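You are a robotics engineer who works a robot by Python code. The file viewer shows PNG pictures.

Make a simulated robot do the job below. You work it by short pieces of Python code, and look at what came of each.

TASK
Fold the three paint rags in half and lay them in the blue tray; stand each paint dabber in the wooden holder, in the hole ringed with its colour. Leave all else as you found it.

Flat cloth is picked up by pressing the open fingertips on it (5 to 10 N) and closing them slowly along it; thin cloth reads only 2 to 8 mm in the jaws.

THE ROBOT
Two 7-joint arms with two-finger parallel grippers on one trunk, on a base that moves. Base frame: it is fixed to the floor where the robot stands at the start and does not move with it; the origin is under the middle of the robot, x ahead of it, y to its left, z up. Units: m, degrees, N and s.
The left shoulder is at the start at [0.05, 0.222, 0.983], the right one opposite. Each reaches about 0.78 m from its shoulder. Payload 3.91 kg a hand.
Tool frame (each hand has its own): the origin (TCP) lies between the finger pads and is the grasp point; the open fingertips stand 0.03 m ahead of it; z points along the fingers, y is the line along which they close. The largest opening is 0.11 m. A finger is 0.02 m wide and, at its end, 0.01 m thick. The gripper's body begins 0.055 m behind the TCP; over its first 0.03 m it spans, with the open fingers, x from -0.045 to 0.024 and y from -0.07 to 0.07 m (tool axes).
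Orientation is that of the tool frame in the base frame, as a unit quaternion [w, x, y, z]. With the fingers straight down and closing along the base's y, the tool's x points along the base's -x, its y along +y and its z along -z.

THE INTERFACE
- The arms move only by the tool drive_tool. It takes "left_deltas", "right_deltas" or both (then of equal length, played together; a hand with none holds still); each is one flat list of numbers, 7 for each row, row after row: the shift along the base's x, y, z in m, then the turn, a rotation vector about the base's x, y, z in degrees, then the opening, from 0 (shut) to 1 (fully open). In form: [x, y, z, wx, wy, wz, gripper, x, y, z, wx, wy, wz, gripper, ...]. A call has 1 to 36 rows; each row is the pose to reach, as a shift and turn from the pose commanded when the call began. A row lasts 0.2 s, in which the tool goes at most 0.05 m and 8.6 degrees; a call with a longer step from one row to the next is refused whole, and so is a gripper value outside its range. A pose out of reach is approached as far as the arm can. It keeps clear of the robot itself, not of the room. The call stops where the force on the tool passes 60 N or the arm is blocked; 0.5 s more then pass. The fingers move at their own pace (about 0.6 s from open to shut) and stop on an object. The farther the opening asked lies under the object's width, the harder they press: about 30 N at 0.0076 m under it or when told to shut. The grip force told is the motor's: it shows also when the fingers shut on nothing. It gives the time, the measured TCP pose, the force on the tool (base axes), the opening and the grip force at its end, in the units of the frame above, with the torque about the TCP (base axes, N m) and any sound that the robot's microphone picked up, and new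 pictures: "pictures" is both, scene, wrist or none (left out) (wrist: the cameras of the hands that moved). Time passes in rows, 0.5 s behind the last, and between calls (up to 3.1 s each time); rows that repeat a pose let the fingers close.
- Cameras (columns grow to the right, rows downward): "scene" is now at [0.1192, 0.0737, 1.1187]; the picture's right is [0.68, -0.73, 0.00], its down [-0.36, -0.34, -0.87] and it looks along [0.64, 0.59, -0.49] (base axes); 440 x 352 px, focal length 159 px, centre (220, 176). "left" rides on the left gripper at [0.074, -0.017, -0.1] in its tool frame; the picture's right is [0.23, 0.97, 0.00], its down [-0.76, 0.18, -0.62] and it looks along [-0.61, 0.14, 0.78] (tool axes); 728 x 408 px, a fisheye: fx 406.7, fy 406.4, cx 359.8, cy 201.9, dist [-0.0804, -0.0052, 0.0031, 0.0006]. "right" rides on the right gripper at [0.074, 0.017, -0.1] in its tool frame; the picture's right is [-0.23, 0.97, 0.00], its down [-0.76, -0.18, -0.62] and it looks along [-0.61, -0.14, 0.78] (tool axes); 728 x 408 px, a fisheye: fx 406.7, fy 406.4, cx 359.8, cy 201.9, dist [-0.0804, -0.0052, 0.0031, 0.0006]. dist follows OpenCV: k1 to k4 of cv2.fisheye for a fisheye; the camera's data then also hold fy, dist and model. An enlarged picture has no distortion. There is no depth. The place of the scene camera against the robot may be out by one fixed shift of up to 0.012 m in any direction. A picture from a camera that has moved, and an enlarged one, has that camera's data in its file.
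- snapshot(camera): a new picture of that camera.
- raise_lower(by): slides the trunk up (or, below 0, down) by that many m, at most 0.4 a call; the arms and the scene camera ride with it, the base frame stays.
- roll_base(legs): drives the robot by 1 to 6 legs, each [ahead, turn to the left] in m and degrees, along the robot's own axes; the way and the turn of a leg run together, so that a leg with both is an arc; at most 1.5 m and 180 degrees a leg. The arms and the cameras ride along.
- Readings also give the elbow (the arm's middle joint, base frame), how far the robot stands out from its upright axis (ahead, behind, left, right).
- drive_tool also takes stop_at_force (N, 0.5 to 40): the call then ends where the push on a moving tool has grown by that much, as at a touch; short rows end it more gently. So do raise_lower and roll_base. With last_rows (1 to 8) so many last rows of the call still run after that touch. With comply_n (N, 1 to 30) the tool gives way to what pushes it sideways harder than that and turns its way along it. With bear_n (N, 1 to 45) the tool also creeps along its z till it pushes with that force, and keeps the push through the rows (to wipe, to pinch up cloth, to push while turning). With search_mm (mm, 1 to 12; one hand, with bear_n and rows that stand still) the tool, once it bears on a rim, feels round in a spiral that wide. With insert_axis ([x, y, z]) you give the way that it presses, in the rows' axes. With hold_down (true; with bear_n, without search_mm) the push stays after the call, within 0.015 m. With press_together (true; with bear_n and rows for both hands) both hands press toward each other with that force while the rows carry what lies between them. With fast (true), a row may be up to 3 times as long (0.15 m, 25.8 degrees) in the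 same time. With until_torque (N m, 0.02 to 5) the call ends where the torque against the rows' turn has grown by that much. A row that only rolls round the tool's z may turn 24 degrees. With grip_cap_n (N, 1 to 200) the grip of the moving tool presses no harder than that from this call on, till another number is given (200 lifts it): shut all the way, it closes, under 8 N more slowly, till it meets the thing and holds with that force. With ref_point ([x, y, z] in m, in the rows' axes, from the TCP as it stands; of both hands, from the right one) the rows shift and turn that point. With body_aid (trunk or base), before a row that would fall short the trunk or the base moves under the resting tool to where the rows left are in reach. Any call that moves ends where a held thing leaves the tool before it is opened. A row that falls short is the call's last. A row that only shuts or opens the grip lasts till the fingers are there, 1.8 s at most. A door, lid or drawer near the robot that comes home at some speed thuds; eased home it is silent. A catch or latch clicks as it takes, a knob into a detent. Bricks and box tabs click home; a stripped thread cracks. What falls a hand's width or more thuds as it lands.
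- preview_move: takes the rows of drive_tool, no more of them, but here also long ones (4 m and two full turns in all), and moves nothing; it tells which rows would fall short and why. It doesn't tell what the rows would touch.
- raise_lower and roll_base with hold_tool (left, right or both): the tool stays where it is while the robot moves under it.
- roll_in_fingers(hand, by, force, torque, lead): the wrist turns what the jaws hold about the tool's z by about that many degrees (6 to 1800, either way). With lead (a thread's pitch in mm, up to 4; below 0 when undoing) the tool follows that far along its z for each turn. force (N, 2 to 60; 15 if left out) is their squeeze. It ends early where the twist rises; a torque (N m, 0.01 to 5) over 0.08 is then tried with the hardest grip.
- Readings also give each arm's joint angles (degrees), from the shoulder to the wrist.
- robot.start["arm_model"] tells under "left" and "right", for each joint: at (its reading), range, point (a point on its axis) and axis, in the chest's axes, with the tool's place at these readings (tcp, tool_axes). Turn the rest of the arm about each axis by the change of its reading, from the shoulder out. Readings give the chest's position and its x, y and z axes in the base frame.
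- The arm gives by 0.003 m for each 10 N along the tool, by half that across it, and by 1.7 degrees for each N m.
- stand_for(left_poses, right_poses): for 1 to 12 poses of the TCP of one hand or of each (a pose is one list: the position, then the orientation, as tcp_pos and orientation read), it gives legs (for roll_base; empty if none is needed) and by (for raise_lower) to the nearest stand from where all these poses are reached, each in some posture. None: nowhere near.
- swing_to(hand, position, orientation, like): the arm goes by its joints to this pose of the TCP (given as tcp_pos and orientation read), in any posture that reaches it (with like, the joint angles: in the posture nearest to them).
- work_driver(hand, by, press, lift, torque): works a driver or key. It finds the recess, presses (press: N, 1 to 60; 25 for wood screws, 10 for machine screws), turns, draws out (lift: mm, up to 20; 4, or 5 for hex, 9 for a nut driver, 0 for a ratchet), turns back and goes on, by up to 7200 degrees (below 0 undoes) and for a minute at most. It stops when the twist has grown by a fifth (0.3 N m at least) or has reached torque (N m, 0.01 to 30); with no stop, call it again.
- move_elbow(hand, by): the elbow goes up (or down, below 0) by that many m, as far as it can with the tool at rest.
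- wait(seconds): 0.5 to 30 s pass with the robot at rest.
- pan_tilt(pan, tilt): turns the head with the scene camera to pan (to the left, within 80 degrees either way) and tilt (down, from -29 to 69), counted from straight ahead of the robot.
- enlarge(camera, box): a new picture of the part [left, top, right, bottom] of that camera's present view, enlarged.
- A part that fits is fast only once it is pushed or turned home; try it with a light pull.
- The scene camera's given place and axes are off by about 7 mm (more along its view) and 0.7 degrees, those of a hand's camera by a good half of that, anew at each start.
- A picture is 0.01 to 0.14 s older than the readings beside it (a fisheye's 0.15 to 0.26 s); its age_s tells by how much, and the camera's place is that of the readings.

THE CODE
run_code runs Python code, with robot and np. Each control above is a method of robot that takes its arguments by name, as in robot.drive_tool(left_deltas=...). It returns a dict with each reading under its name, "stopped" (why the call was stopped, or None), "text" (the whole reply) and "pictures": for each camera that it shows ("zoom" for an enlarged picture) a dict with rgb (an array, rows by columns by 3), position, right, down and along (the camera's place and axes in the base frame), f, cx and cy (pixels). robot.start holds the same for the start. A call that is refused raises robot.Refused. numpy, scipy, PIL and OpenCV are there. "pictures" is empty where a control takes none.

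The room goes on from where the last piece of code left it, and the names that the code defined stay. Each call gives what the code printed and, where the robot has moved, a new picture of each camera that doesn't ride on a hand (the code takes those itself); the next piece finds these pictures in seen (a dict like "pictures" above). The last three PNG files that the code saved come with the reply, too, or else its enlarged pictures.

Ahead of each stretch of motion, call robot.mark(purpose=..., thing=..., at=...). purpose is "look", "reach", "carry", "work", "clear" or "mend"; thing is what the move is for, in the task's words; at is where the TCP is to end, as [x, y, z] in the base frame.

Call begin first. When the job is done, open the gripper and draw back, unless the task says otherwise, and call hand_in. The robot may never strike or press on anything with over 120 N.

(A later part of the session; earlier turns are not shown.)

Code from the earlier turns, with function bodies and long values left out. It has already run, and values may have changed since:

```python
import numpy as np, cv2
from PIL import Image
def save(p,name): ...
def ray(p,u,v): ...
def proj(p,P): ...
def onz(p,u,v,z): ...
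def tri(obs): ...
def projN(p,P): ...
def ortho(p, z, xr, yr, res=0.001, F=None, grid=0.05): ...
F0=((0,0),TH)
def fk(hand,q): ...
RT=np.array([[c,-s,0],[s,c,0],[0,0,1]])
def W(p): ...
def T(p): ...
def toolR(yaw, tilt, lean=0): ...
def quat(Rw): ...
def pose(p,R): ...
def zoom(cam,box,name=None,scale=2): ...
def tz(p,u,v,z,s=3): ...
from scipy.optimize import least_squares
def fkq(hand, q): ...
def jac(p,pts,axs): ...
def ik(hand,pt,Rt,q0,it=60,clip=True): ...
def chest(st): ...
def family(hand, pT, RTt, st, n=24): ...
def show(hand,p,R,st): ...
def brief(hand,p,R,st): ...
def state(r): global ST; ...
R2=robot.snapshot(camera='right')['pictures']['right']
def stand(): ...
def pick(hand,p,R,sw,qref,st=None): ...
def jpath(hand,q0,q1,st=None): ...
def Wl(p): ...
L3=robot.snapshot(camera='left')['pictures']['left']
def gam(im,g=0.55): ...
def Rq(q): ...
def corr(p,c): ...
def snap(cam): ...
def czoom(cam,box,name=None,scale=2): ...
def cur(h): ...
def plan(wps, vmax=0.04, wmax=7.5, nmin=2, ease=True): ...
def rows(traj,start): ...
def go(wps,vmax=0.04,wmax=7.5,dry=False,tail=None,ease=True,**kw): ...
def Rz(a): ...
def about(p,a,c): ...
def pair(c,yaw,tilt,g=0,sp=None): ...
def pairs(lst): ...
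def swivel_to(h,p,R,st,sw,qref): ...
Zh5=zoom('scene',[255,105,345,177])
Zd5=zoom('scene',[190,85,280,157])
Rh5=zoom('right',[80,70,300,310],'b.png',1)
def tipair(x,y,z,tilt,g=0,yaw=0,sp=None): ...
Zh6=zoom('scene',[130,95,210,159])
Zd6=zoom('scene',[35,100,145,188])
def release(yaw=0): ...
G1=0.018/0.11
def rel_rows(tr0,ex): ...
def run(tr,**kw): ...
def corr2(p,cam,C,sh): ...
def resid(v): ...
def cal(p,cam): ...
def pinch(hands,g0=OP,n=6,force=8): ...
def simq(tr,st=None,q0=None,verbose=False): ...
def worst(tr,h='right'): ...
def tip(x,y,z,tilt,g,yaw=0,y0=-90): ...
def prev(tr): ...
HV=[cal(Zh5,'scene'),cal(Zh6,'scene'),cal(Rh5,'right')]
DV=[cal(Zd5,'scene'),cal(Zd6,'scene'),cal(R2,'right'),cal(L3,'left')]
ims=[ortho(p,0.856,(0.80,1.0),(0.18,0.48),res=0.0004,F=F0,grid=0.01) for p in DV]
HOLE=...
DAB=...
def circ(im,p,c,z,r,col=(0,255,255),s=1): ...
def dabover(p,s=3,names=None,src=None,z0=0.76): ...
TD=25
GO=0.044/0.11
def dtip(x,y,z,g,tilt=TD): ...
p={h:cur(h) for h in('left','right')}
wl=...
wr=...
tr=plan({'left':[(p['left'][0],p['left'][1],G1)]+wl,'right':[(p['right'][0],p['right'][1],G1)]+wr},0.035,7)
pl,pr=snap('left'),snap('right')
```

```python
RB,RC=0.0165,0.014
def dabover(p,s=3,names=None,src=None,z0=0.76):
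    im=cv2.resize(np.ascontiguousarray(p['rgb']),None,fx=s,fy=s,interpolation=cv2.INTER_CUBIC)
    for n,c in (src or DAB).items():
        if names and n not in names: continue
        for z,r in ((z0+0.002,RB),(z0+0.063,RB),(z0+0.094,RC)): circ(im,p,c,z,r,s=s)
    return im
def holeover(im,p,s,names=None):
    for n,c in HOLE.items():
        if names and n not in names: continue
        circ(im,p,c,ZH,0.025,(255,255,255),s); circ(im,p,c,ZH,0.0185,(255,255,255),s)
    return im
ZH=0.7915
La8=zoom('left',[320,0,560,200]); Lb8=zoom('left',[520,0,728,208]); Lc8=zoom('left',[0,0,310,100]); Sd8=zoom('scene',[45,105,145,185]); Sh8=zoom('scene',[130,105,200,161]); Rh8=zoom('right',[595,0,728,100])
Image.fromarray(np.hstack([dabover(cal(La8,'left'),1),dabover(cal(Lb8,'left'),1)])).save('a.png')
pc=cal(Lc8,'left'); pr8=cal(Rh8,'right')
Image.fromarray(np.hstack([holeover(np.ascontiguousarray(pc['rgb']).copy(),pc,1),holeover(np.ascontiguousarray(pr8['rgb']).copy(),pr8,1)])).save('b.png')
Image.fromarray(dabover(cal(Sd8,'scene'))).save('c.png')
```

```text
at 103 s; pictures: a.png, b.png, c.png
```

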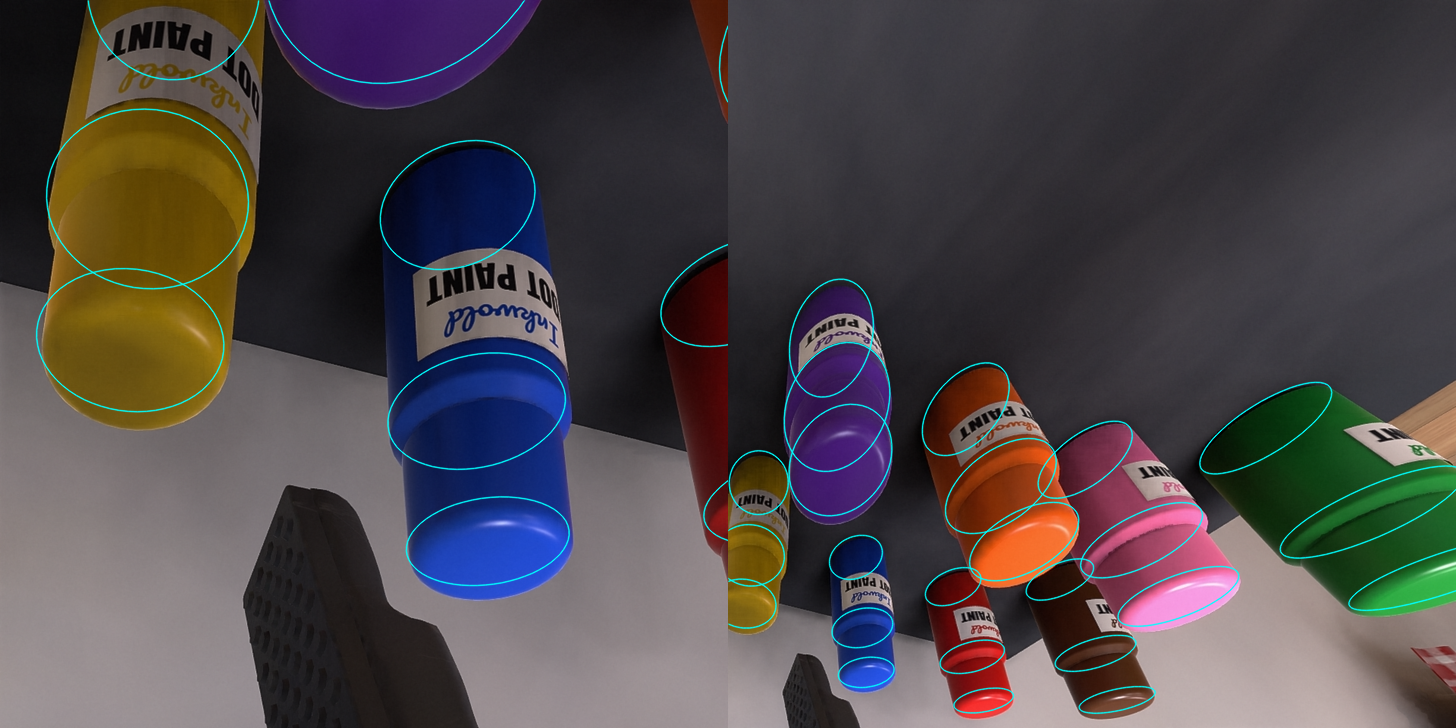

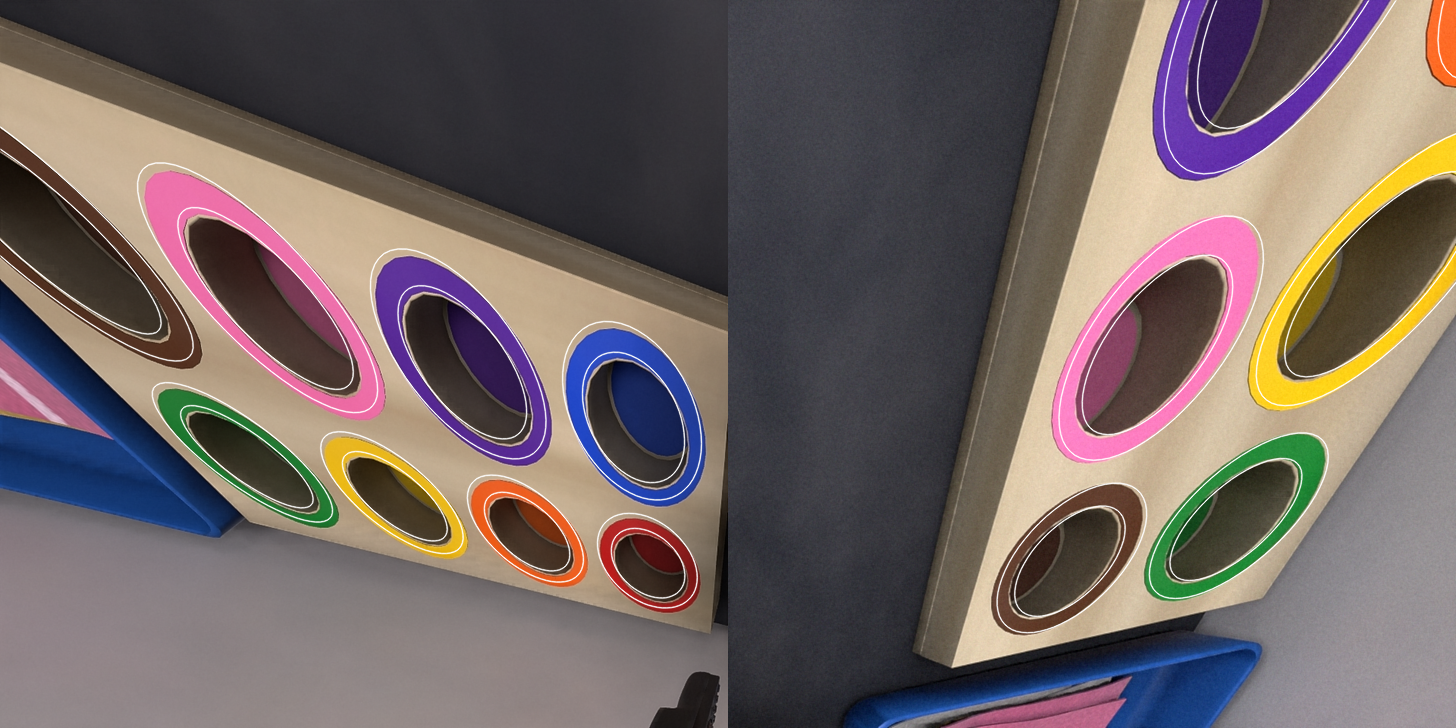

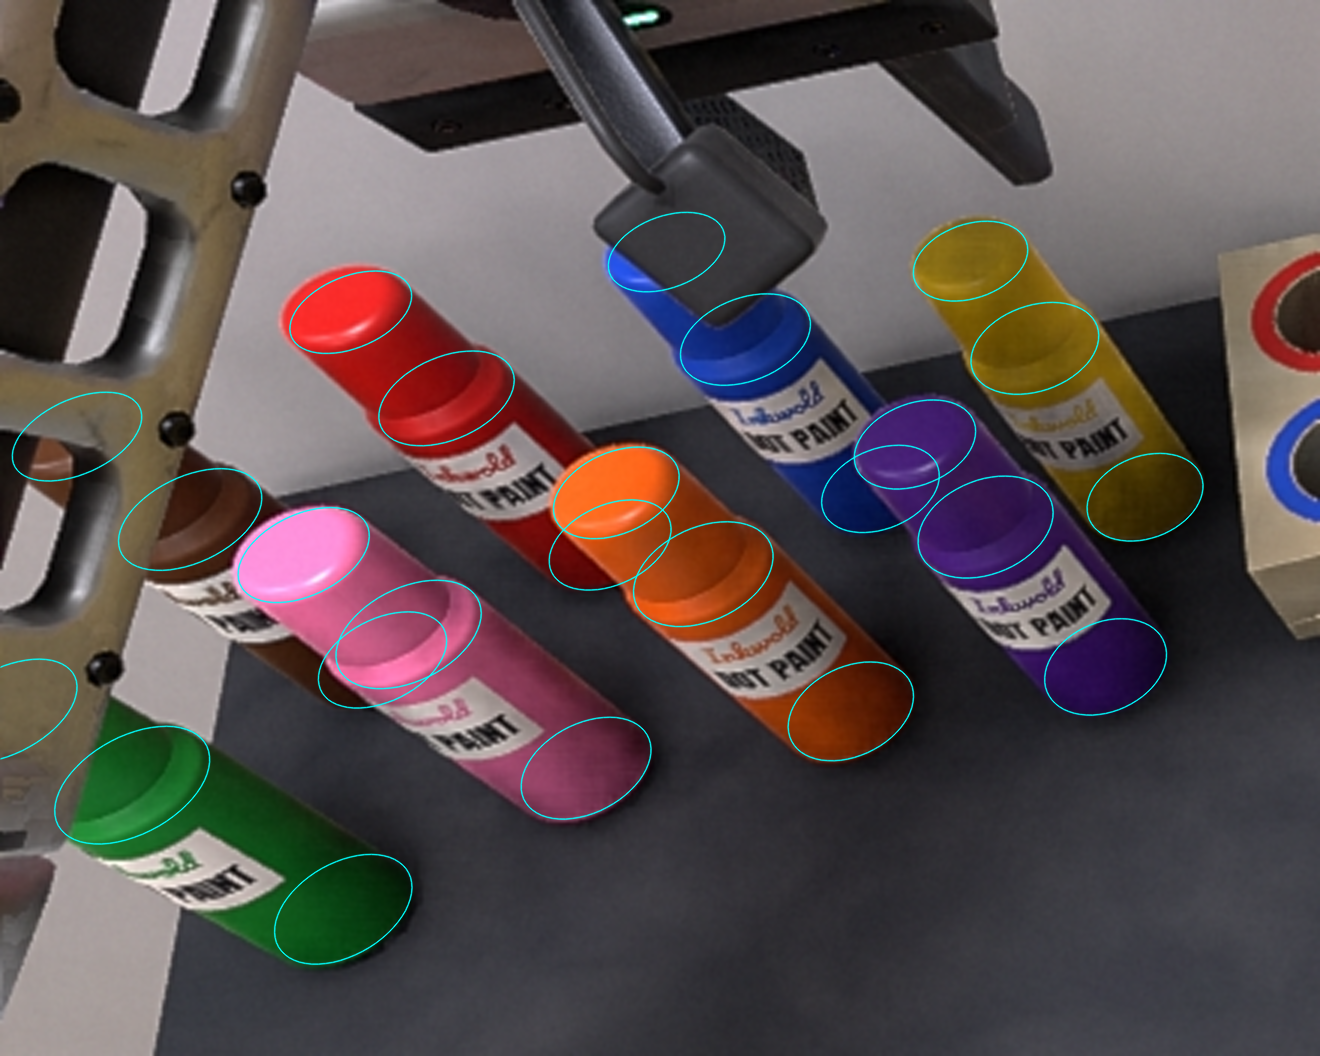

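```python
from scipy.ndimage import map_coordinates, gaussian_filter
def lab(p):
    if 'lab' not in p: p['lab']=gaussian_filter(cv2.cvtColor(np.ascontiguousarray(p['rgb']),cv2.COLOR_RGB2LAB).astype(np.float32)*[0.45,1,1],(0.7,0.7,0))
    return p['lab']
def PX(p,PT):
    u,v=projN(p,PT@RT.T); return np.c_[u,v]
def dab_pts(camT,c,z0,sh,lean=(0,0),parts='bcnt'):
    rb,rc,H=sh; c=np.array(c[:2]); out=[];tan=[]
    def ax(h): return np.r_[c+np.array(lean)*h,z0+h]
    dv=camT[:2]-c; D=np.linalg.norm(dv); a0=np.arctan2(dv[1],dv[0])
    for part,r,hh in (('b',rb,np.linspace(0.006,0.058,12)),('c',rc,np.linspace(0.078,0.090,5))):
        if part not in parts: continue
        for sg in (-1,1):
            a=a0+sg*np.arccos(min(r/D,.99))
            for h in hh: out.append(ax(h)+[r*np.cos(a),r*np.sin(a),0]); tan.append([0,0,1])
    if 'n' in parts:
        for a in a0+np.linspace(-1.0,1.0,9): out.append(ax(0.0012)+np.array([np.cos(a),np.sin(a),0])*(rb-0.0004)); tan.append([-np.sin(a),np.cos(a),0])
    if 't' in parts:
        for a in a0+np.pi+np.linspace(-0.9,0.9,9): out.append(ax(H)+np.array([np.cos(a),np.sin(a),0])*(rc-0.001)); tan.append([-np.sin(a),np.cos(a),0])
    return np.array(out),np.array(tan,float)
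def ring_pts(c,z,r=0.025):
    a=np.linspace(0,2*np.pi,32,endpoint=False); return np.c_[c[0]+r*np.cos(a),c[1]+r*np.sin(a),np.full(32,z)],np.c_[-np.sin(a),np.cos(a),0*a]
def hidden(camT,P,others):
    hid=np.zeros(len(P),bool)
    for (x,y,z0) in others:
        d=P-camT; t=((np.array([x,y])-camT[:2])@d[:,:2].T)/(d[:,:2]**2).sum(1); q=camT+d*t[:,None]
        dist=np.hypot(q[:,0]-x,q[:,1]-y); sl=np.abs(d[:,2])/np.hypot(d[:,0],d[:,1])
        hid|=(t>0)&(t<1)&(dist<0.020)&(q[:,2]<z0+0.099+sl*0.016)
    return hid
def edges(p,P,Tn,wmm,others=()):
    camT=T(p['position']); uv=PX(p,P); t=PX(p,P+Tn*5e-4)-uv; t/=np.linalg.norm(t,axis=1)[:,None]; n=np.c_[-t[:,1],t[:,0]]
    sc=p['f']/((P@RT.T-p['position'])@p['along']); L=lab(p); H_,W_=L.shape[:2]; E=uv.copy(); ok=~hidden(camT,P,others)&(sc>0)
    for i in range(len(P)):
        if not ok[i]: continue
        w=max(wmm*1e-3*sc[i],2.5); s=np.arange(-w,w+.01,0.5); xy=uv[i]+s[:,None]*n[i]-0.5
        if xy.min()<2 or xy[:,0].max()>W_-3 or xy[:,1].max()>H_-3: ok[i]=False; continue
        pr=np.mean([np.stack([map_coordinates(L[:,:,k],[(xy+j*t[i])[:,1],(xy+j*t[i])[:,0]],order=1) for k in range(3)],1) for j in(-1.5,0,1.5)],0)
        g=np.linalg.norm(np.gradient(pr,axis=0),axis=1); k=g.argmax()
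        if g[k]<1.0 or k==0 or k==len(s)-1: ok[i]=False; continue
        dk=0.5*(g[k-1]-g[k+1])/(g[k-1]-2*g[k]+g[k+1]-1e-9); E[i]=uv[i]+(s[k]+0.5*dk)*n[i]
    return E,n,ok,sc
NAMES=list(DAB); HN=list(HOLE)
GV={'Sd8':('scene',Sd8,'d'),'Zd6':('scene',Zd6,'d'),'La8':('left',La8,'d'),'Lb8':('left',Lb8,'d'),'Rh5':('right',Rh5,'dh'),'Zh5':('scene',Zh5,'h'),'Zh6':('scene',Zh6,'h'),'Lc8':('left',Lc8,'h'),'Rh8':('right',Rh8,'h'),'L3':('left',L3,'d'),'R2':('right',R2,'dh')}
GRP={'Sd8':0,'Zd6':0,'Zh6':0,'Zh5':1,'La8':2,'Lb8':2,'Lc8':2,'Rh5':3,'Rh8':4,'L3':5,'R2':6}
CV={k:cal(p,c_) for k,(c_,p,w) in GV.items()}
for k in CV: lab(CV[k])
def unpack(v):
    D=v[:16].reshape(8,2); sh=v[16:19]; hx,hy,yaw,px,py,zh,rr=v[19:26]
    Hs=[np.array([hx,hy])+Rz(yaw)[:2,:2]@np.array([px*(0.5-i//4),py*(1.5-i%4)]) for i in range(8)]
    return D,sh,Hs,zh,rr,v[26:].reshape(-1,6)
def model(v,k):
    D,sh,Hs,zh,rr,C=unpack(v); p=corr(CV[k],C[GRP[k]]); camT=T(p['position']); o=[]
    if 'd' in GV[k][2]:
        for i in range(8): o.append((*dab_pts(camT,D[i],0.76,sh),[(*D[j],0.76) for j in range(8) if j!=i]))
    if 'h' in GV[k][2]:
        for i in range(8): o.append((*ring_pts(Hs[i],zh,rr),[]))
    return p,o
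v=np.r_[np.array([DAB[n] for n in NAMES]).ravel(),0.0165,0.014,0.096,0.9135,0.063,-0.3,0.0575,0.058,0.7915,0.025,np.zeros(42)]
for wmm in (3.5,2.0,1.2):
    ED={}
    for k in GV:
        p,o=model(v,k); ED[k]=[edges(p,P,Tn,wmm,ot) for P,Tn,ot in o]
    def res(v,per=False):
        out=[];pp={}
        for k in GV:
            p,o=model(v,k); P=np.vstack([x[0] for x in o]); E,n,ok,sc=[np.concatenate([e[j] for e in ED[k]]) for j in range(4)]
            r_=((PX(p,P[ok])-E[ok])*n[ok]).sum(1)/np.hypot(0.4,sc[ok]*0.0002); out.append(r_); pp[k]=(int(ok.sum()),round(float(np.median(np.abs(r_))),2))
        if per: return pp
        pri=(v[26:].reshape(-1,6)/[.001,.001,.001,.12,.12,.12]).ravel()
        return np.concatenate(out+[np.repeat(pri,9)*0.6])
    v=least_squares(res,v,loss='soft_l1',x_scale='jac',max_nfev=12).x
print(res(v,True)); D,sh,Hs,zh,rr,C=unpack(v); print(dict(zip(NAMES,D)),sh,'\n',dict(zip(HN,Hs)),zh,rr,'\n',C); VFIT=v
```

```text
{'Sd8': (313, 0.6), 'Zd6': (336, 0.56), 'La8': (114, 0.3), 'Lb8': (321, 0.45), 'Rh5': (226, 0.19), 'Zh5': (256, 0.24), 'Zh6': (250, 0.22), 'Lc8': (244, 0.24), 'Rh8': (137, 0.31), 'L3': (163, 0.38), 'R2': (582, 0.49)}
{'green': array([0.838 , 0.4296]), 'brown': array([0.923 , 0.4293]), 'pink': array([0.8656, 0.3714]), 'red': array([0.9475, 0.3707]), 'orange': array([0.8637, 0.3026]), 'blue': array([0.9443, 0.2949]), 'purple': array([0.8581, 0.2343]), 'yellow': array([0.9178, 0.2206])} [0.017  0.0144 0.0953] 
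 {'red': array([0.9431, 0.1497]), 'orange': array([0.9427, 0.0918]), 'yellow': array([0.9423, 0.0338]), 'green': array([ 0.9419, -0.0242]), 'blue': array([0.8852, 0.1502]), 'purple': array([0.8847, 0.0922]), 'pink': array([0.8843, 0.0342]), 'brown': array([ 0.8839, -0.0237])} 0.7909515886705505 0.025464497259682178 
 [[ 0.0003  0.0007 -0.      0.0624  0.007  -0.0157]
 [-0.0006  0.0005 -0.0007  0.0409  0.0136  0.0126]
 [-0.0008 -0.0018 -0.0007 -0.047   0.0223 -0.0206]
 [-0.0009 -0.0002  0.0013  0.0228 -0.0062 -0.0418]
 [ 0.0018 -0.0002 -0.0002  0.1002 -0.0485 -0.032 ]
 [ 0.0008 -0.0019 -0.0002 -0.0679  0.0054 -0.0472]
 [-0.0002  0.0005  0.0002  0.0016  0.07    0.0922]]
at 103 s; pictures: none, as the robot has not moved
```

```python
DAB={n:tuple(D[i]) for i,n in enumerate(NAMES)}; HOLE={n:tuple(Hs[i]) for i,n in enumerate(HN)}; SHP=sh.copy(); ZH=float(zh); RR=float(rr)
CL=np.array([-0.0004,-0.0018,-0.0005,-0.05,0.018,-0.025])
def lzoom(box): return corr(cal(robot.enlarge(camera='left',box=box)['pictures']['zoom'],'left'),CL)
TD=20; ZG=0.834; GC=0.024/0.11
def dtip(x,y,z,g): return tip(x+0.004,y,z,TD,g,0,0)
def fit_dab(p,c,z0,others=(),lean=False,parts='bcnt'):
    camT=T(p['position']); x=np.r_[c[0],c[1],0,0]
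    for wmm in (4,2,1.2):
        P,Tn=dab_pts(camT,x[:2],z0,SHP,x[2:],parts); E,n,ok,sc=edges(p,P,Tn,wmm,others)
        f=lambda x:np.r_[((PX(p,dab_pts(camT,x[:2],z0,SHP,x[2:],parts)[0])-E)*n).sum(1)[ok]/(sc[ok]*0.0002),x[2:]/(0.02 if lean else 1e-4)]
        x=least_squares(f,x,loss='cauchy',x_scale=[1e-3,1e-3,1e-2,1e-2]).x
    return x,int(ok.sum()),float(np.median(np.abs(f(x)[:-2]))*0.2)
def fit_ring(p,c,others=()):
    x=np.array(c,float)
    for wmm in (3,1.5,1.0):
        P,Tn=ring_pts(x,ZH,RR); E,n,ok,sc=edges(p,P,Tn,wmm,others)
        f=lambda x:((PX(p,ring_pts(x,ZH,RR)[0])-E)*n).sum(1)[ok]/(sc[ok]*0.0002)
        x=least_squares(f,x,loss='cauchy',x_scale=[1e-3,1e-3]).x
    return x,int(ok.sum()),float(np.median(np.abs(f(x)))*0.2)
def drawfit(p,x,z0,ring=None):
    im=np.ascontiguousarray(gam(p['rgb'],0.75)).copy()
    for u,v_ in PX(p,dab_pts(T(p['position']),x[:2],z0,SHP,x[2:])[0]): cv2.circle(im,(int(u),int(v_)),2,(0,255,255),-1)
    if ring is not None: circ(im,p,ring,ZH,RR,(255,255,255)); circ(im,p,ring,ZH,0.0186,(255,255,255))
    return im
n='yellow'; x,y=DAB[n]
robot.mark(purpose='reach',thing='yellow paint dabber',at=Wl(dtip(x,y,ZG,GO)[0]))
r=go({'left':[dtip(x,y,ZG+0.02,GO),dtip(x,y,ZG,GO)]},vmax=0.02,wmax=4,tail=[GO,GC])
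p=lzoom([270,0,470,200]); fx=fit_dab(p,DAB[n],0.76,[(*DAB['purple'],0.76)],True); print(fx,DAB[n])
Image.fromarray(drawfit(p,fx[0],0.76)).save('a.png'); save(snap('left'),'b.png')
```

```text
t 105.0 stopped None | base T [0.3106 0.0744] -23.0 chest [0.3106 0.0708 1.1811] snd []
  left tcp [0.9115 0.2201 0.8622] F [ 0.2 -0.1 -0.1] gap 0.0282 14.9 elb [0.609 0.361 0.956] q [21.6, 33.6, -8.4, 94.3, 26.1, -93.3, 30.6]
  right tcp [ 0.6801 -0.0403  0.8946] F [ 0.2 -0.7 -0.4] gap 0.1085 0.1 elb [ 0.511 -0.272  1.054] q [63.9, 6.5, -78.9, 91.7, -116.1, 97.9, -32.2]
(array([ 0.9172,  0.2208,  0.0062, -0.0152]), 24, 0.009245165609426917) (np.float64(0.9177734702310579), np.float64(0.22060035913609854))
at 105 s; pictures: scene, a.png, b.png
```

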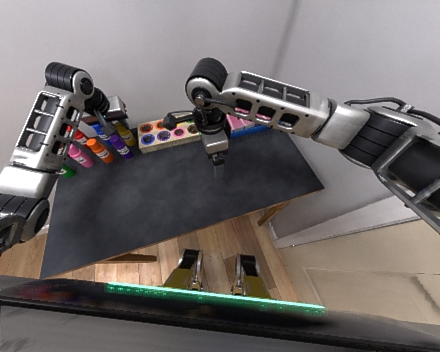

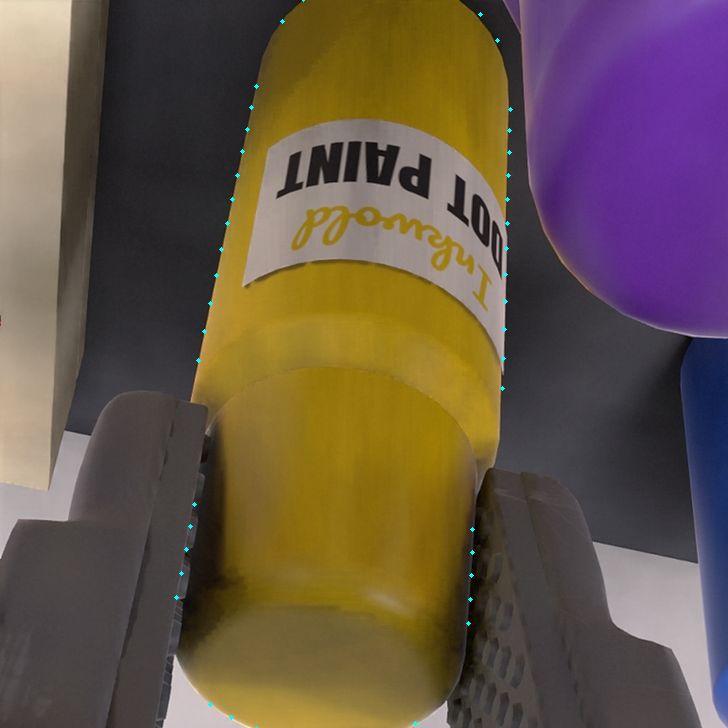

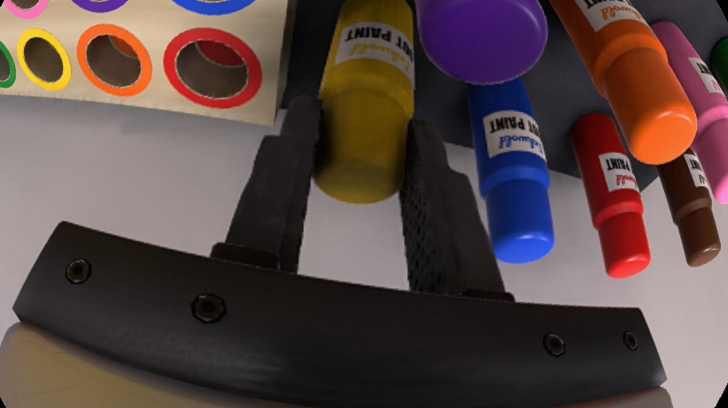

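```python
RD=toolR(0,TD); PLACED={}
def others(n): return [(*DAB[k],0.76) for k in DAB if k not in PLACED and k!=n]+[(*PLACED[k],0.767) for k in PLACED if k!=n]
def carry(n,clear,off,dry=False):
    p0=cur('left')[0]; hx,hy=HOLE[n]; pe=np.array([hx,hy,ZH+0.007])-off; zc=clear-off[2]
    d=pe-p0; L=np.hypot(d[0],d[1]); u=np.array([d[0],d[1],0])/L
    w=[(p0+[0,0,min(0.03,(zc-p0[2])*0.5)],RD,GC),(np.r_[(p0+u*0.012)[:2],zc-0.008],RD,GC),(np.r_[(p0+u*L*0.5)[:2],zc+0.006],RD,GC),(np.r_[(pe-u*0.010)[:2],zc-0.006],RD,GC)]
    if zc-pe[2]>0.04: w.append((pe+[0,0,0.025],RD,GC))
    w.append((pe,RD,GC))
    if dry: return go({'left':w},vmax=0.032,dry=True)
    robot.mark(purpose='carry',thing=n+' paint dabber',at=Wl(pe)); return go({'left':w},vmax=0.032)
def check(n,off,name='a.png'):
    p=lzoom([190,0,550,90]); tcp=cur('left')[0]; b=tcp+off
    fd=fit_dab(p,b,b[2],others(n),True,'bn'); fr=fit_ring(p,HOLE[n],others(n)+[(b[0],b[1],b[2])])
    print('dabber',fd,'expected',b,'\nring',fr,'map',np.round(HOLE[n],4),'\nerr mm',(fr[0]-fd[0][:2])*1000)
    Image.fromarray(drawfit(p,fd[0],b[2],fr[0])).resize((1092,1092)).save(name); return fr[0]-fd[0][:2]
off=np.array([0.9175,0.2207,0.76])-cur('left')[0]
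r=carry(n,0.822,off); e=check(n,off)
czoom('scene',[130,85,220,157],'b.png',2)
```

```text
t 107.4 stopped None | base T [0.3106 0.0744] -23.0 chest [0.3108 0.0708 1.1811] snd []
  left tcp [0.9367 0.0335 0.9002] F [-0.9 -0.  -0.1] gap 0.0282 14.6 elb [0.67  0.219 0.99 ] q [45.7, 12.4, -25.3, 73.6, 14.2, -96.9, 41.3]
  right tcp [ 0.6802 -0.0401  0.8947] F [ 0.1 -0.7 -0.4] gap 0.1085 0.0 elb [ 0.511 -0.272  1.054] q [63.9, 6.5, -78.9, 91.7, -116.1, 97.9, -32.2]
dabber (array([ 0.943 ,  0.0342,  0.0005, -0.0126]), 33, 0.039571406791562846) expected [0.9427 0.0341 0.798 ] 
ring (array([0.9424, 0.0343]), 21, 0.0485643893530316) map [0.9423 0.0338] 
err mm [-0.6231  0.1026]
at 107 s; pictures: scene, a.png, b.png
```

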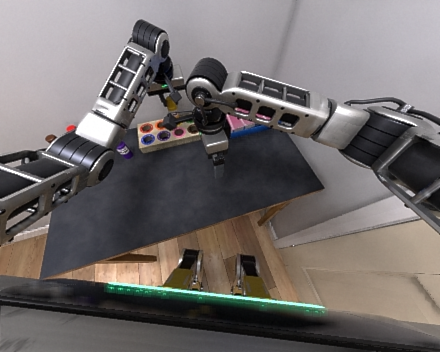

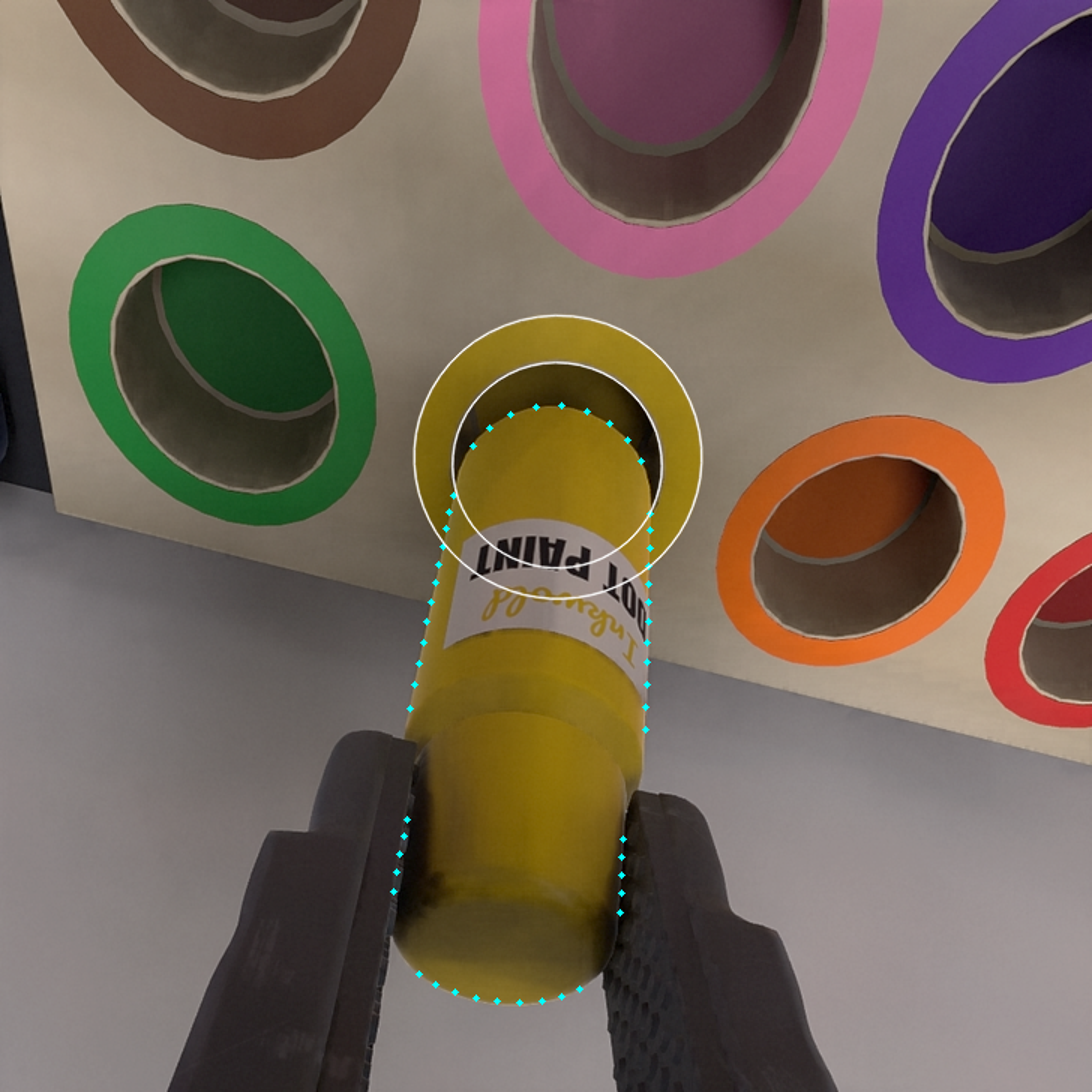

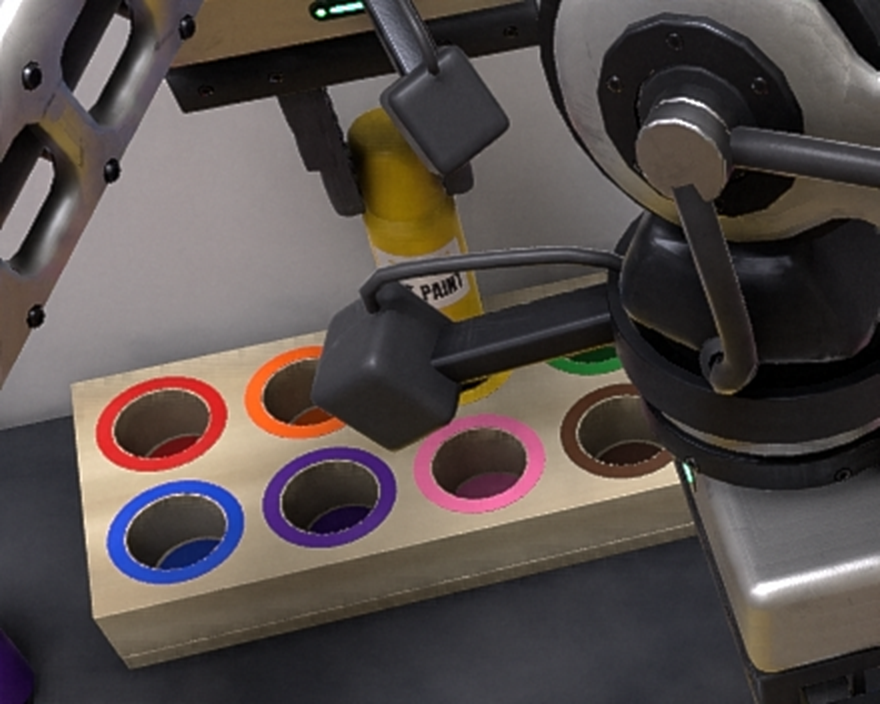

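```python
def insert(n,e,depth):
    p0=cur('left')[0]; e3=np.array([e[0],e[1],0]); rw=[]
    for dz in (0.003,0.011,0.02,depth-0.005,depth): rw+=[float(v) for v in W(e3-[0,0,dz])]+[0,0,0,GC]
    robot.mark(purpose='carry',thing=n+' paint dabber',at=Wl(p0+e3-[0,0,depth]))
    r=robot.drive_tool(left_deltas=rw,stop_at_force=6); state(r); print('sank %.4f'%(p0[2]-cur('left')[0][2])); return r
r=insert(n,e,0.034)
save(lzoom([190,0,550,90]),'a.png')
```

```text
t 109.7 stopped stopped in row 5 (left hand): the force on the tool changed by as much as was asked; the commanded pose now lies on the row's line, as far along as the tool got | base T [0.3106 0.0744] -23.0 chest [0.3106 0.0708 1.181 ] snd []
  left tcp [0.9362 0.0333 0.8701] F [ 0.5 -0.6  1.1] gap 0.0282 14.8 elb [0.662 0.22  0.981] q [43.4, 12.0, -25.7, 71.2, 13.3, -92.5, 41.5]
  right tcp [ 0.6801 -0.0402  0.8946] F [ 0.5 -0.7 -0.6] gap 0.1085 0.1 elb [ 0.511 -0.272  1.054] q [63.9, 6.5, -78.9, 91.7, -116.1, 97.9, -32.2]
sank 0.0301
at 110 s; pictures: scene, a.png
```

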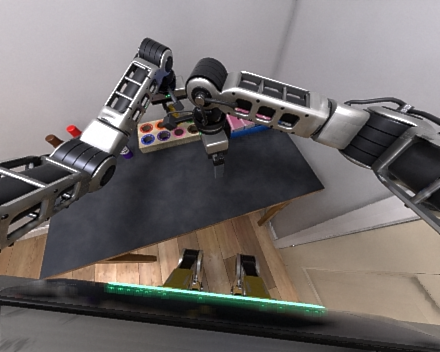

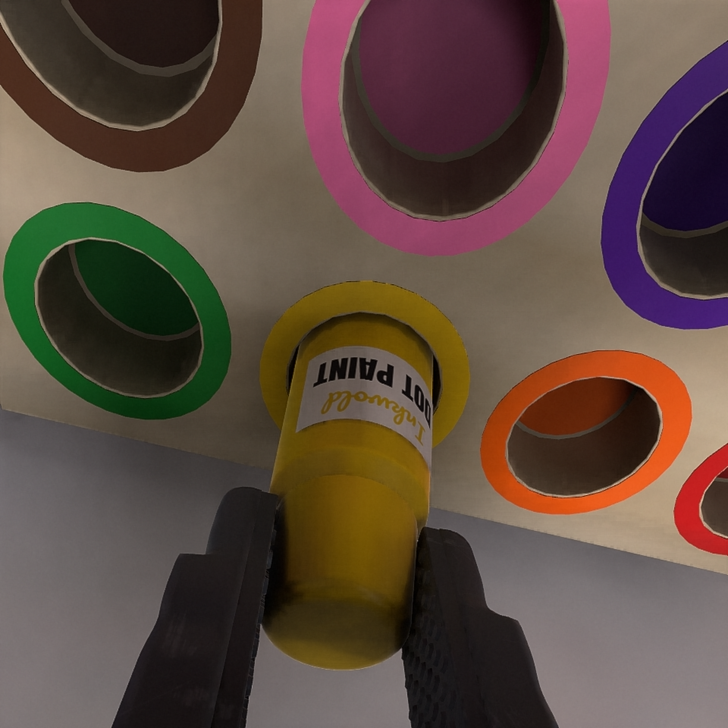

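```python
GP=0.041/0.11
def fetch(n,prevn):
    PLACED[prevn]=HOLE[prevn]
    p0=cur('left')[0]; x,y=DAB[n]; pg=dtip(x,y,ZG,GO)[0]; zc=0.888+0.03*np.cos(np.radians(TD))
    d=pg-p0; L=np.hypot(d[0],d[1]); u=np.array([d[0],d[1],0])/L
    w=[(p0+[0,0,0.025],RD,GP),(np.r_[(p0+u*0.012)[:2],zc-0.004],RD,GP),(np.r_[(p0+u*L*0.5)[:2],zc+0.006],RD,GO),(np.r_[(pg-u*0.012)[:2],zc-0.008],RD,GO),(pg+[0,0,0.026],RD,GO),(pg,RD,GO)]
    tr=plan({'left':[(p0,cur('left')[1],GP)]+w},0.03,6)['left']
    robot.mark(purpose='reach',thing=n+' paint dabber',at=Wl(pg))
    tr=[(p0,cur('left')[1],GP)]+tr+[(pg,RD,GO),(pg,RD,GC)]
    return run({'left':tr})
def grip_off(n):
    p=lzoom([190,0,550,90]); fd=fit_dab(p,DAB[n],0.76,others(n),True,'bn'); print('held',fd,np.round(DAB[n],4))
    b=fd[0][:2] if fd[1]>=24 and fd[2]<0.15 else np.array(DAB[n])
    Image.fromarray(drawfit(p,fd[0],0.76)).save('b.png'); return np.r_[b,0.76]-cur('left')[0]
def need_clear(n):
    a=np.array(DAB[n]); b=np.array(HOLE[n]); m=9
    for x,y,z in others(n):
        t=np.clip((np.array([x,y])-a)@(b-a)/((b-a)@(b-a)),0,1); m=min(m,np.linalg.norm(a+t*(b-a)-[x,y]))
    return 0.822 if m>0.047 else 0.884
def carry(n,clear,off,dry=False):
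    p0=cur('left')[0]; hx,hy=HOLE[n]; pe=np.array([hx,hy,ZH+0.007])-off; zc=clear-off[2]
    d=pe-p0; L=np.hypot(d[0],d[1]); u=np.array([d[0],d[1],0])/L
    if clear<0.85: w=[(p0+[0,0,0.03],RD,GC),(np.r_[(p0+u*0.012)[:2],zc-0.008],RD,GC),(np.r_[(p0+u*L*0.5)[:2],zc+0.006],RD,GC),(np.r_[(pe-u*0.010)[:2],zc-0.006],RD,GC),(pe,RD,GC)]
    else: w=[(p0+[0,0,0.07],RD,GC),(np.r_[(p0+u*0.015)[:2],zc-0.012],RD,GC),(np.r_[(p0+u*0.05)[:2],zc],RD,GC),(np.r_[(pe-u*0.05)[:2],zc+0.002],RD,GC),(np.r_[(pe-u*0.012)[:2],zc-0.010],RD,GC),(pe+[0,0,0.04],RD,GC),(pe,RD,GC)]
    tr=go({'left':w},vmax=0.032,dry=True)
    if dry: return tr
    robot.mark(purpose='carry',thing=n+' paint dabber',at=Wl(pe)); return go({'left':w},vmax=0.032)
n='orange'; r=fetch(n,'yellow')
assert not r['stopped'] and 0.026<r['left_finger_gap']<0.031
off=grip_off(n); print(need_clear(n)); tr=carry(n,need_clear(n),off,dry=True); simq(tr,verbose='left')
```

```text
t 114.0 stopped None | base T [0.3106 0.0744] -23.0 chest [0.3106 0.0708 1.1811] snd []
  left tcp [0.8572 0.3028 0.8618] F [-1.1  0.4  1.2] gap 0.0284 15.1 elb [0.543 0.418 0.952] q [1.6, 38.7, 9.1, 107.6, 31.9, -92.8, 25.9]
  right tcp [ 0.6801 -0.0402  0.8947] F [ 0.5 -0.7 -0.5] gap 0.1085 0.0 elb [ 0.511 -0.272  1.054] q [63.9, 6.5, -78.9, 91.7, -116.1, 97.9, -32.2]
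held (array([ 0.8633,  0.3029, -0.0028, -0.0108]), 33, 0.038626619917804444) [0.8637 0.3026]
0.884
13 rows every row is in reach
     [0.857 0.303 0.882] [  3.  40.  10. 109.  33. -96.  26.] [0.55  0.42  0.956]
     [0.857 0.303 0.916] [   6.   42.   11.  112.   36. -102.   27.] [0.563 0.423 0.965]
     [0.858 0.3   0.95 ] [  11.   43.   11.  113.   38. -108.   28.] [0.581 0.422 0.975]
     [0.864 0.285 0.977] [  18.   44.    7.  113.   39. -112.   30.] [0.604 0.412 0.984]
     [0.876 0.254 0.986] [  26.   42.   -0.  110.   37. -114.   33.] [0.627 0.392 0.989]
     [0.887 0.223 0.987] [  31.   38.   -6.  107.   34. -114.   35.] [0.644 0.369 0.991]
     [0.899 0.191 0.987] [  37.   35.  -11.  103.   32. -114.   37.] [0.659 0.344 0.995]
     [0.911 0.159 0.988] [  41.   31.  -16.   98.   29. -113.   38.] [0.672 0.319 1.   ]
     [0.923 0.128 0.987] [  45.   27.  -20.   93.   26. -112.   39.] [0.683 0.293 1.006]
     [0.933 0.101 0.973] [  47.   23.  -22.   87.   24. -108.   40.] [0.686 0.273 1.008]
     [0.937 0.092 0.94 ] [  45.   22.  -24.   84.   22. -103.   40.] [0.679 0.269 0.998]
     [0.937 0.092 0.913] [ 43.  22. -24.  83.  22. -99.  40.] [0.671 0.272 0.988]
     [0.937 0.092 0.9  ] [ 41.  22. -25.  82.  21. -97.  40.] [0.667 0.273 0.984]
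left end q [ 41.  22. -25.  82.  21. -97.  40.] E [0.667 0.273 0.984] Emin [0.55  0.269 0.956] margin 1 err 0.0000
at 114 s; pictures: scene, b.png
```

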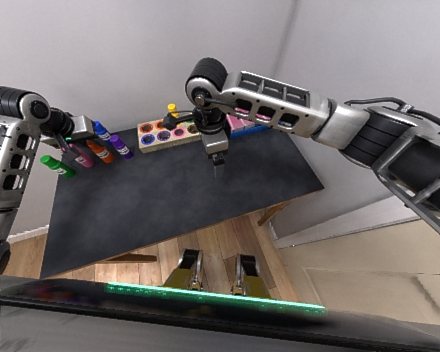

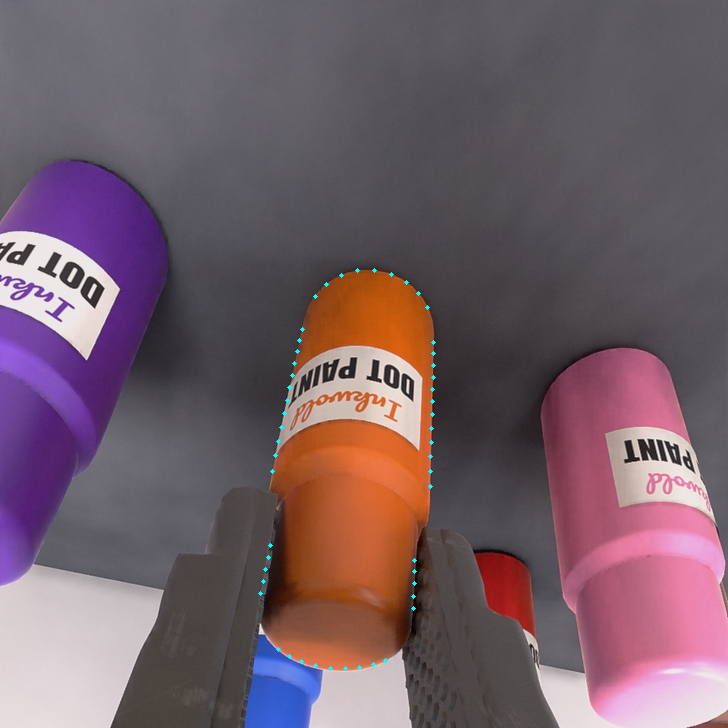

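```python
def place(n,off):
    r=carry(n,need_clear(n),off); assert not r['stopped']
    e=check(n,off)
    assert np.linalg.norm(e)<0.003,'look first'
    depth=(cur('left')[0]+off)[2]-0.768
    r=insert(n,e,depth+0.0003); return (cur('left')[0]+off)[2]
zb=place(n,off); print('bottom z',zb)
save(lzoom([190,0,550,90]),'b.png')
```

```text
13 rows every row is in reach
t 117.0 stopped None | base T [0.3106 0.0744] -23.0 chest [0.3109 0.0708 1.1807] snd []
  left tcp [0.9367 0.0916 0.8993] F [-0.7  0.2  1.1] gap 0.0284 15.1 elb [0.685 0.301 1.012] q [46.9, 29.8, -38.0, 81.6, 32.7, -93.2, 48.6]
  right tcp [ 0.6802 -0.0402  0.8946] F [ 0.7 -0.5 -0.6] gap 0.1085 0.1 elb [ 0.511 -0.272  1.053] q [64.0, 6.5, -78.9, 91.8, -116.1, 97.9, -32.2]
dabber (array([ 0.9425,  0.0924,  0.0015, -0.016 ]), 32, 0.04571086548945358) expected [0.9428 0.0918 0.7975] 
ring (array([0.9415, 0.0917]), 21, 0.2716464830022562) map [0.9427 0.0918] 
err mm [-0.9709 -0.6699]
t 118.6 stopped None | base T [0.3106 0.0744] -23.0 chest [0.3108 0.0708 1.1807] snd []
  left tcp [0.9356 0.0913 0.8698] F [-0.8 -0.4  0.1] gap 0.0284 14.6 elb [0.678 0.3   1.002] q [44.5, 29.1, -38.7, 79.4, 31.2, -89.2, 48.7]
  right tcp [ 0.6801 -0.0402  0.8947] F [ 0.7 -0.5 -0.6] gap 0.1085 0.0 elb [ 0.511 -0.272  1.053] q [64.0, 6.5, -78.9, 91.8, -116.1, 97.9, -32.2]
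sank 0.0295
bottom z 0.768
at 119 s; pictures: scene, a.png, b.png
```

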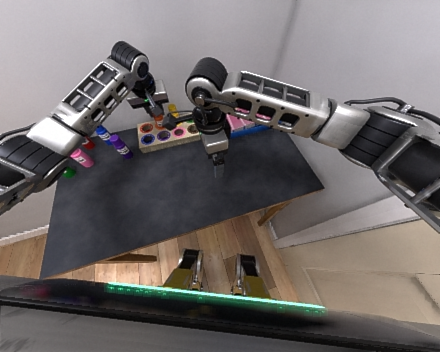

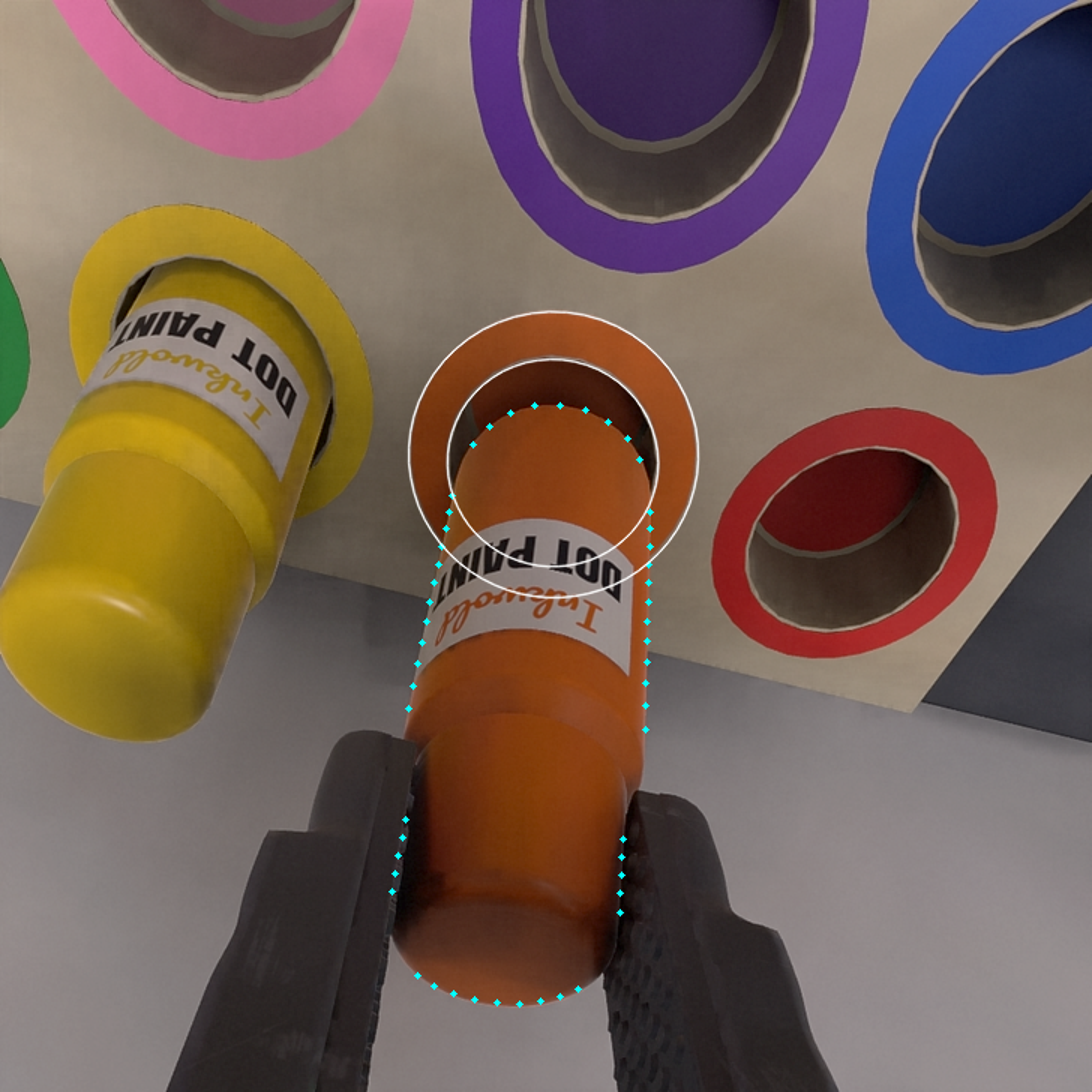

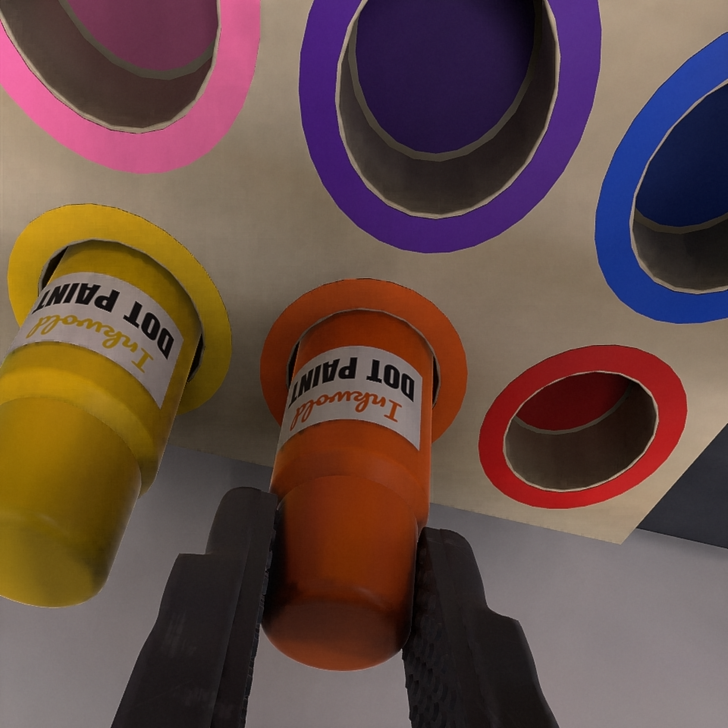

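```python
def cycle(n,prevn):
    r=fetch(n,prevn); assert not r['stopped'] and 0.026<r['left_finger_gap']<0.031,'grip'
    off=grip_off(n); zb=place(n,off); print('bottom z',zb); save(lzoom([190,0,550,90]),'c.png'); return off
off=cycle('red','orange')
```

```text
t 122.5 stopped None | base T [0.3106 0.0744] -23.0 chest [0.3106 0.0708 1.1814] snd []
  left tcp [0.9414 0.3704 0.8626] F [-0.6  0.2  0.9] gap 0.0284 14.5 elb [0.606 0.469 1.05 ] q [18.4, 61.9, -16.3, 81.6, 55.4, -71.7, 24.4]
  right tcp [ 0.6801 -0.0402  0.8947] F [ 0.6 -0.4 -0.6] gap 0.1085 0.0 elb [ 0.511 -0.272  1.054] q [63.9, 6.5, -78.9, 91.7, -116.1, 97.9, -32.3]
held (array([ 0.9473,  0.3707,  0.0005, -0.012 ]), 27, 0.041881812921711246) [0.9475 0.3707]
13 rows every row is in reach
t 125.5 stopped None | base T [0.3106 0.0744] -23.0 chest [0.3108 0.0708 1.1814] snd []
  left tcp [0.9373 0.1493 0.8996] F [-0.  -0.1 -0.1] gap 0.0284 14.7 elb [0.674 0.349 1.016] q [42.7, 38.6, -35.2, 86.7, 37.4, -91.5, 46.6]
  right tcp [ 0.6801 -0.0402  0.8947] F [ 0.7 -0.2 -0.8] gap 0.1085 0.1 elb [ 0.511 -0.272  1.054] q [63.9, 6.5, -78.9, 91.7, -116.1, 97.9, -32.3]
dabber (array([ 0.9429,  0.1506,  0.0048, -0.0217]), 33, 0.04679346301526649) expected [0.9431 0.1497 0.797 ] 
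ring (array([0.9427, 0.1497]), 21, 0.09700410003622151) map [0.9431 0.1497] 
err mm [-0.209 -0.924]
t 127.2 stopped None | base T [0.3106 0.0744] -23.0 chest [0.3108 0.0708 1.1814] snd []
  left tcp [0.9371 0.149  0.8706] F [-0.7 -1.   0.4] gap 0.0284 14.9 elb [0.668 0.348 1.007] q [40.3, 37.7, -35.9, 84.5, 35.7, -87.4, 46.5]
  right tcp [ 0.6801 -0.0402  0.8946] F [ 0.6 -0.3 -0.8] gap 0.1085 0.0 elb [ 0.511 -0.272  1.054] q [63.9, 6.5, -78.9, 91.7, -116.1, 97.9, -32.3]
sank 0.0290
bottom z 0.768
at 127 s; pictures: scene, b.png, a.png, c.png
```

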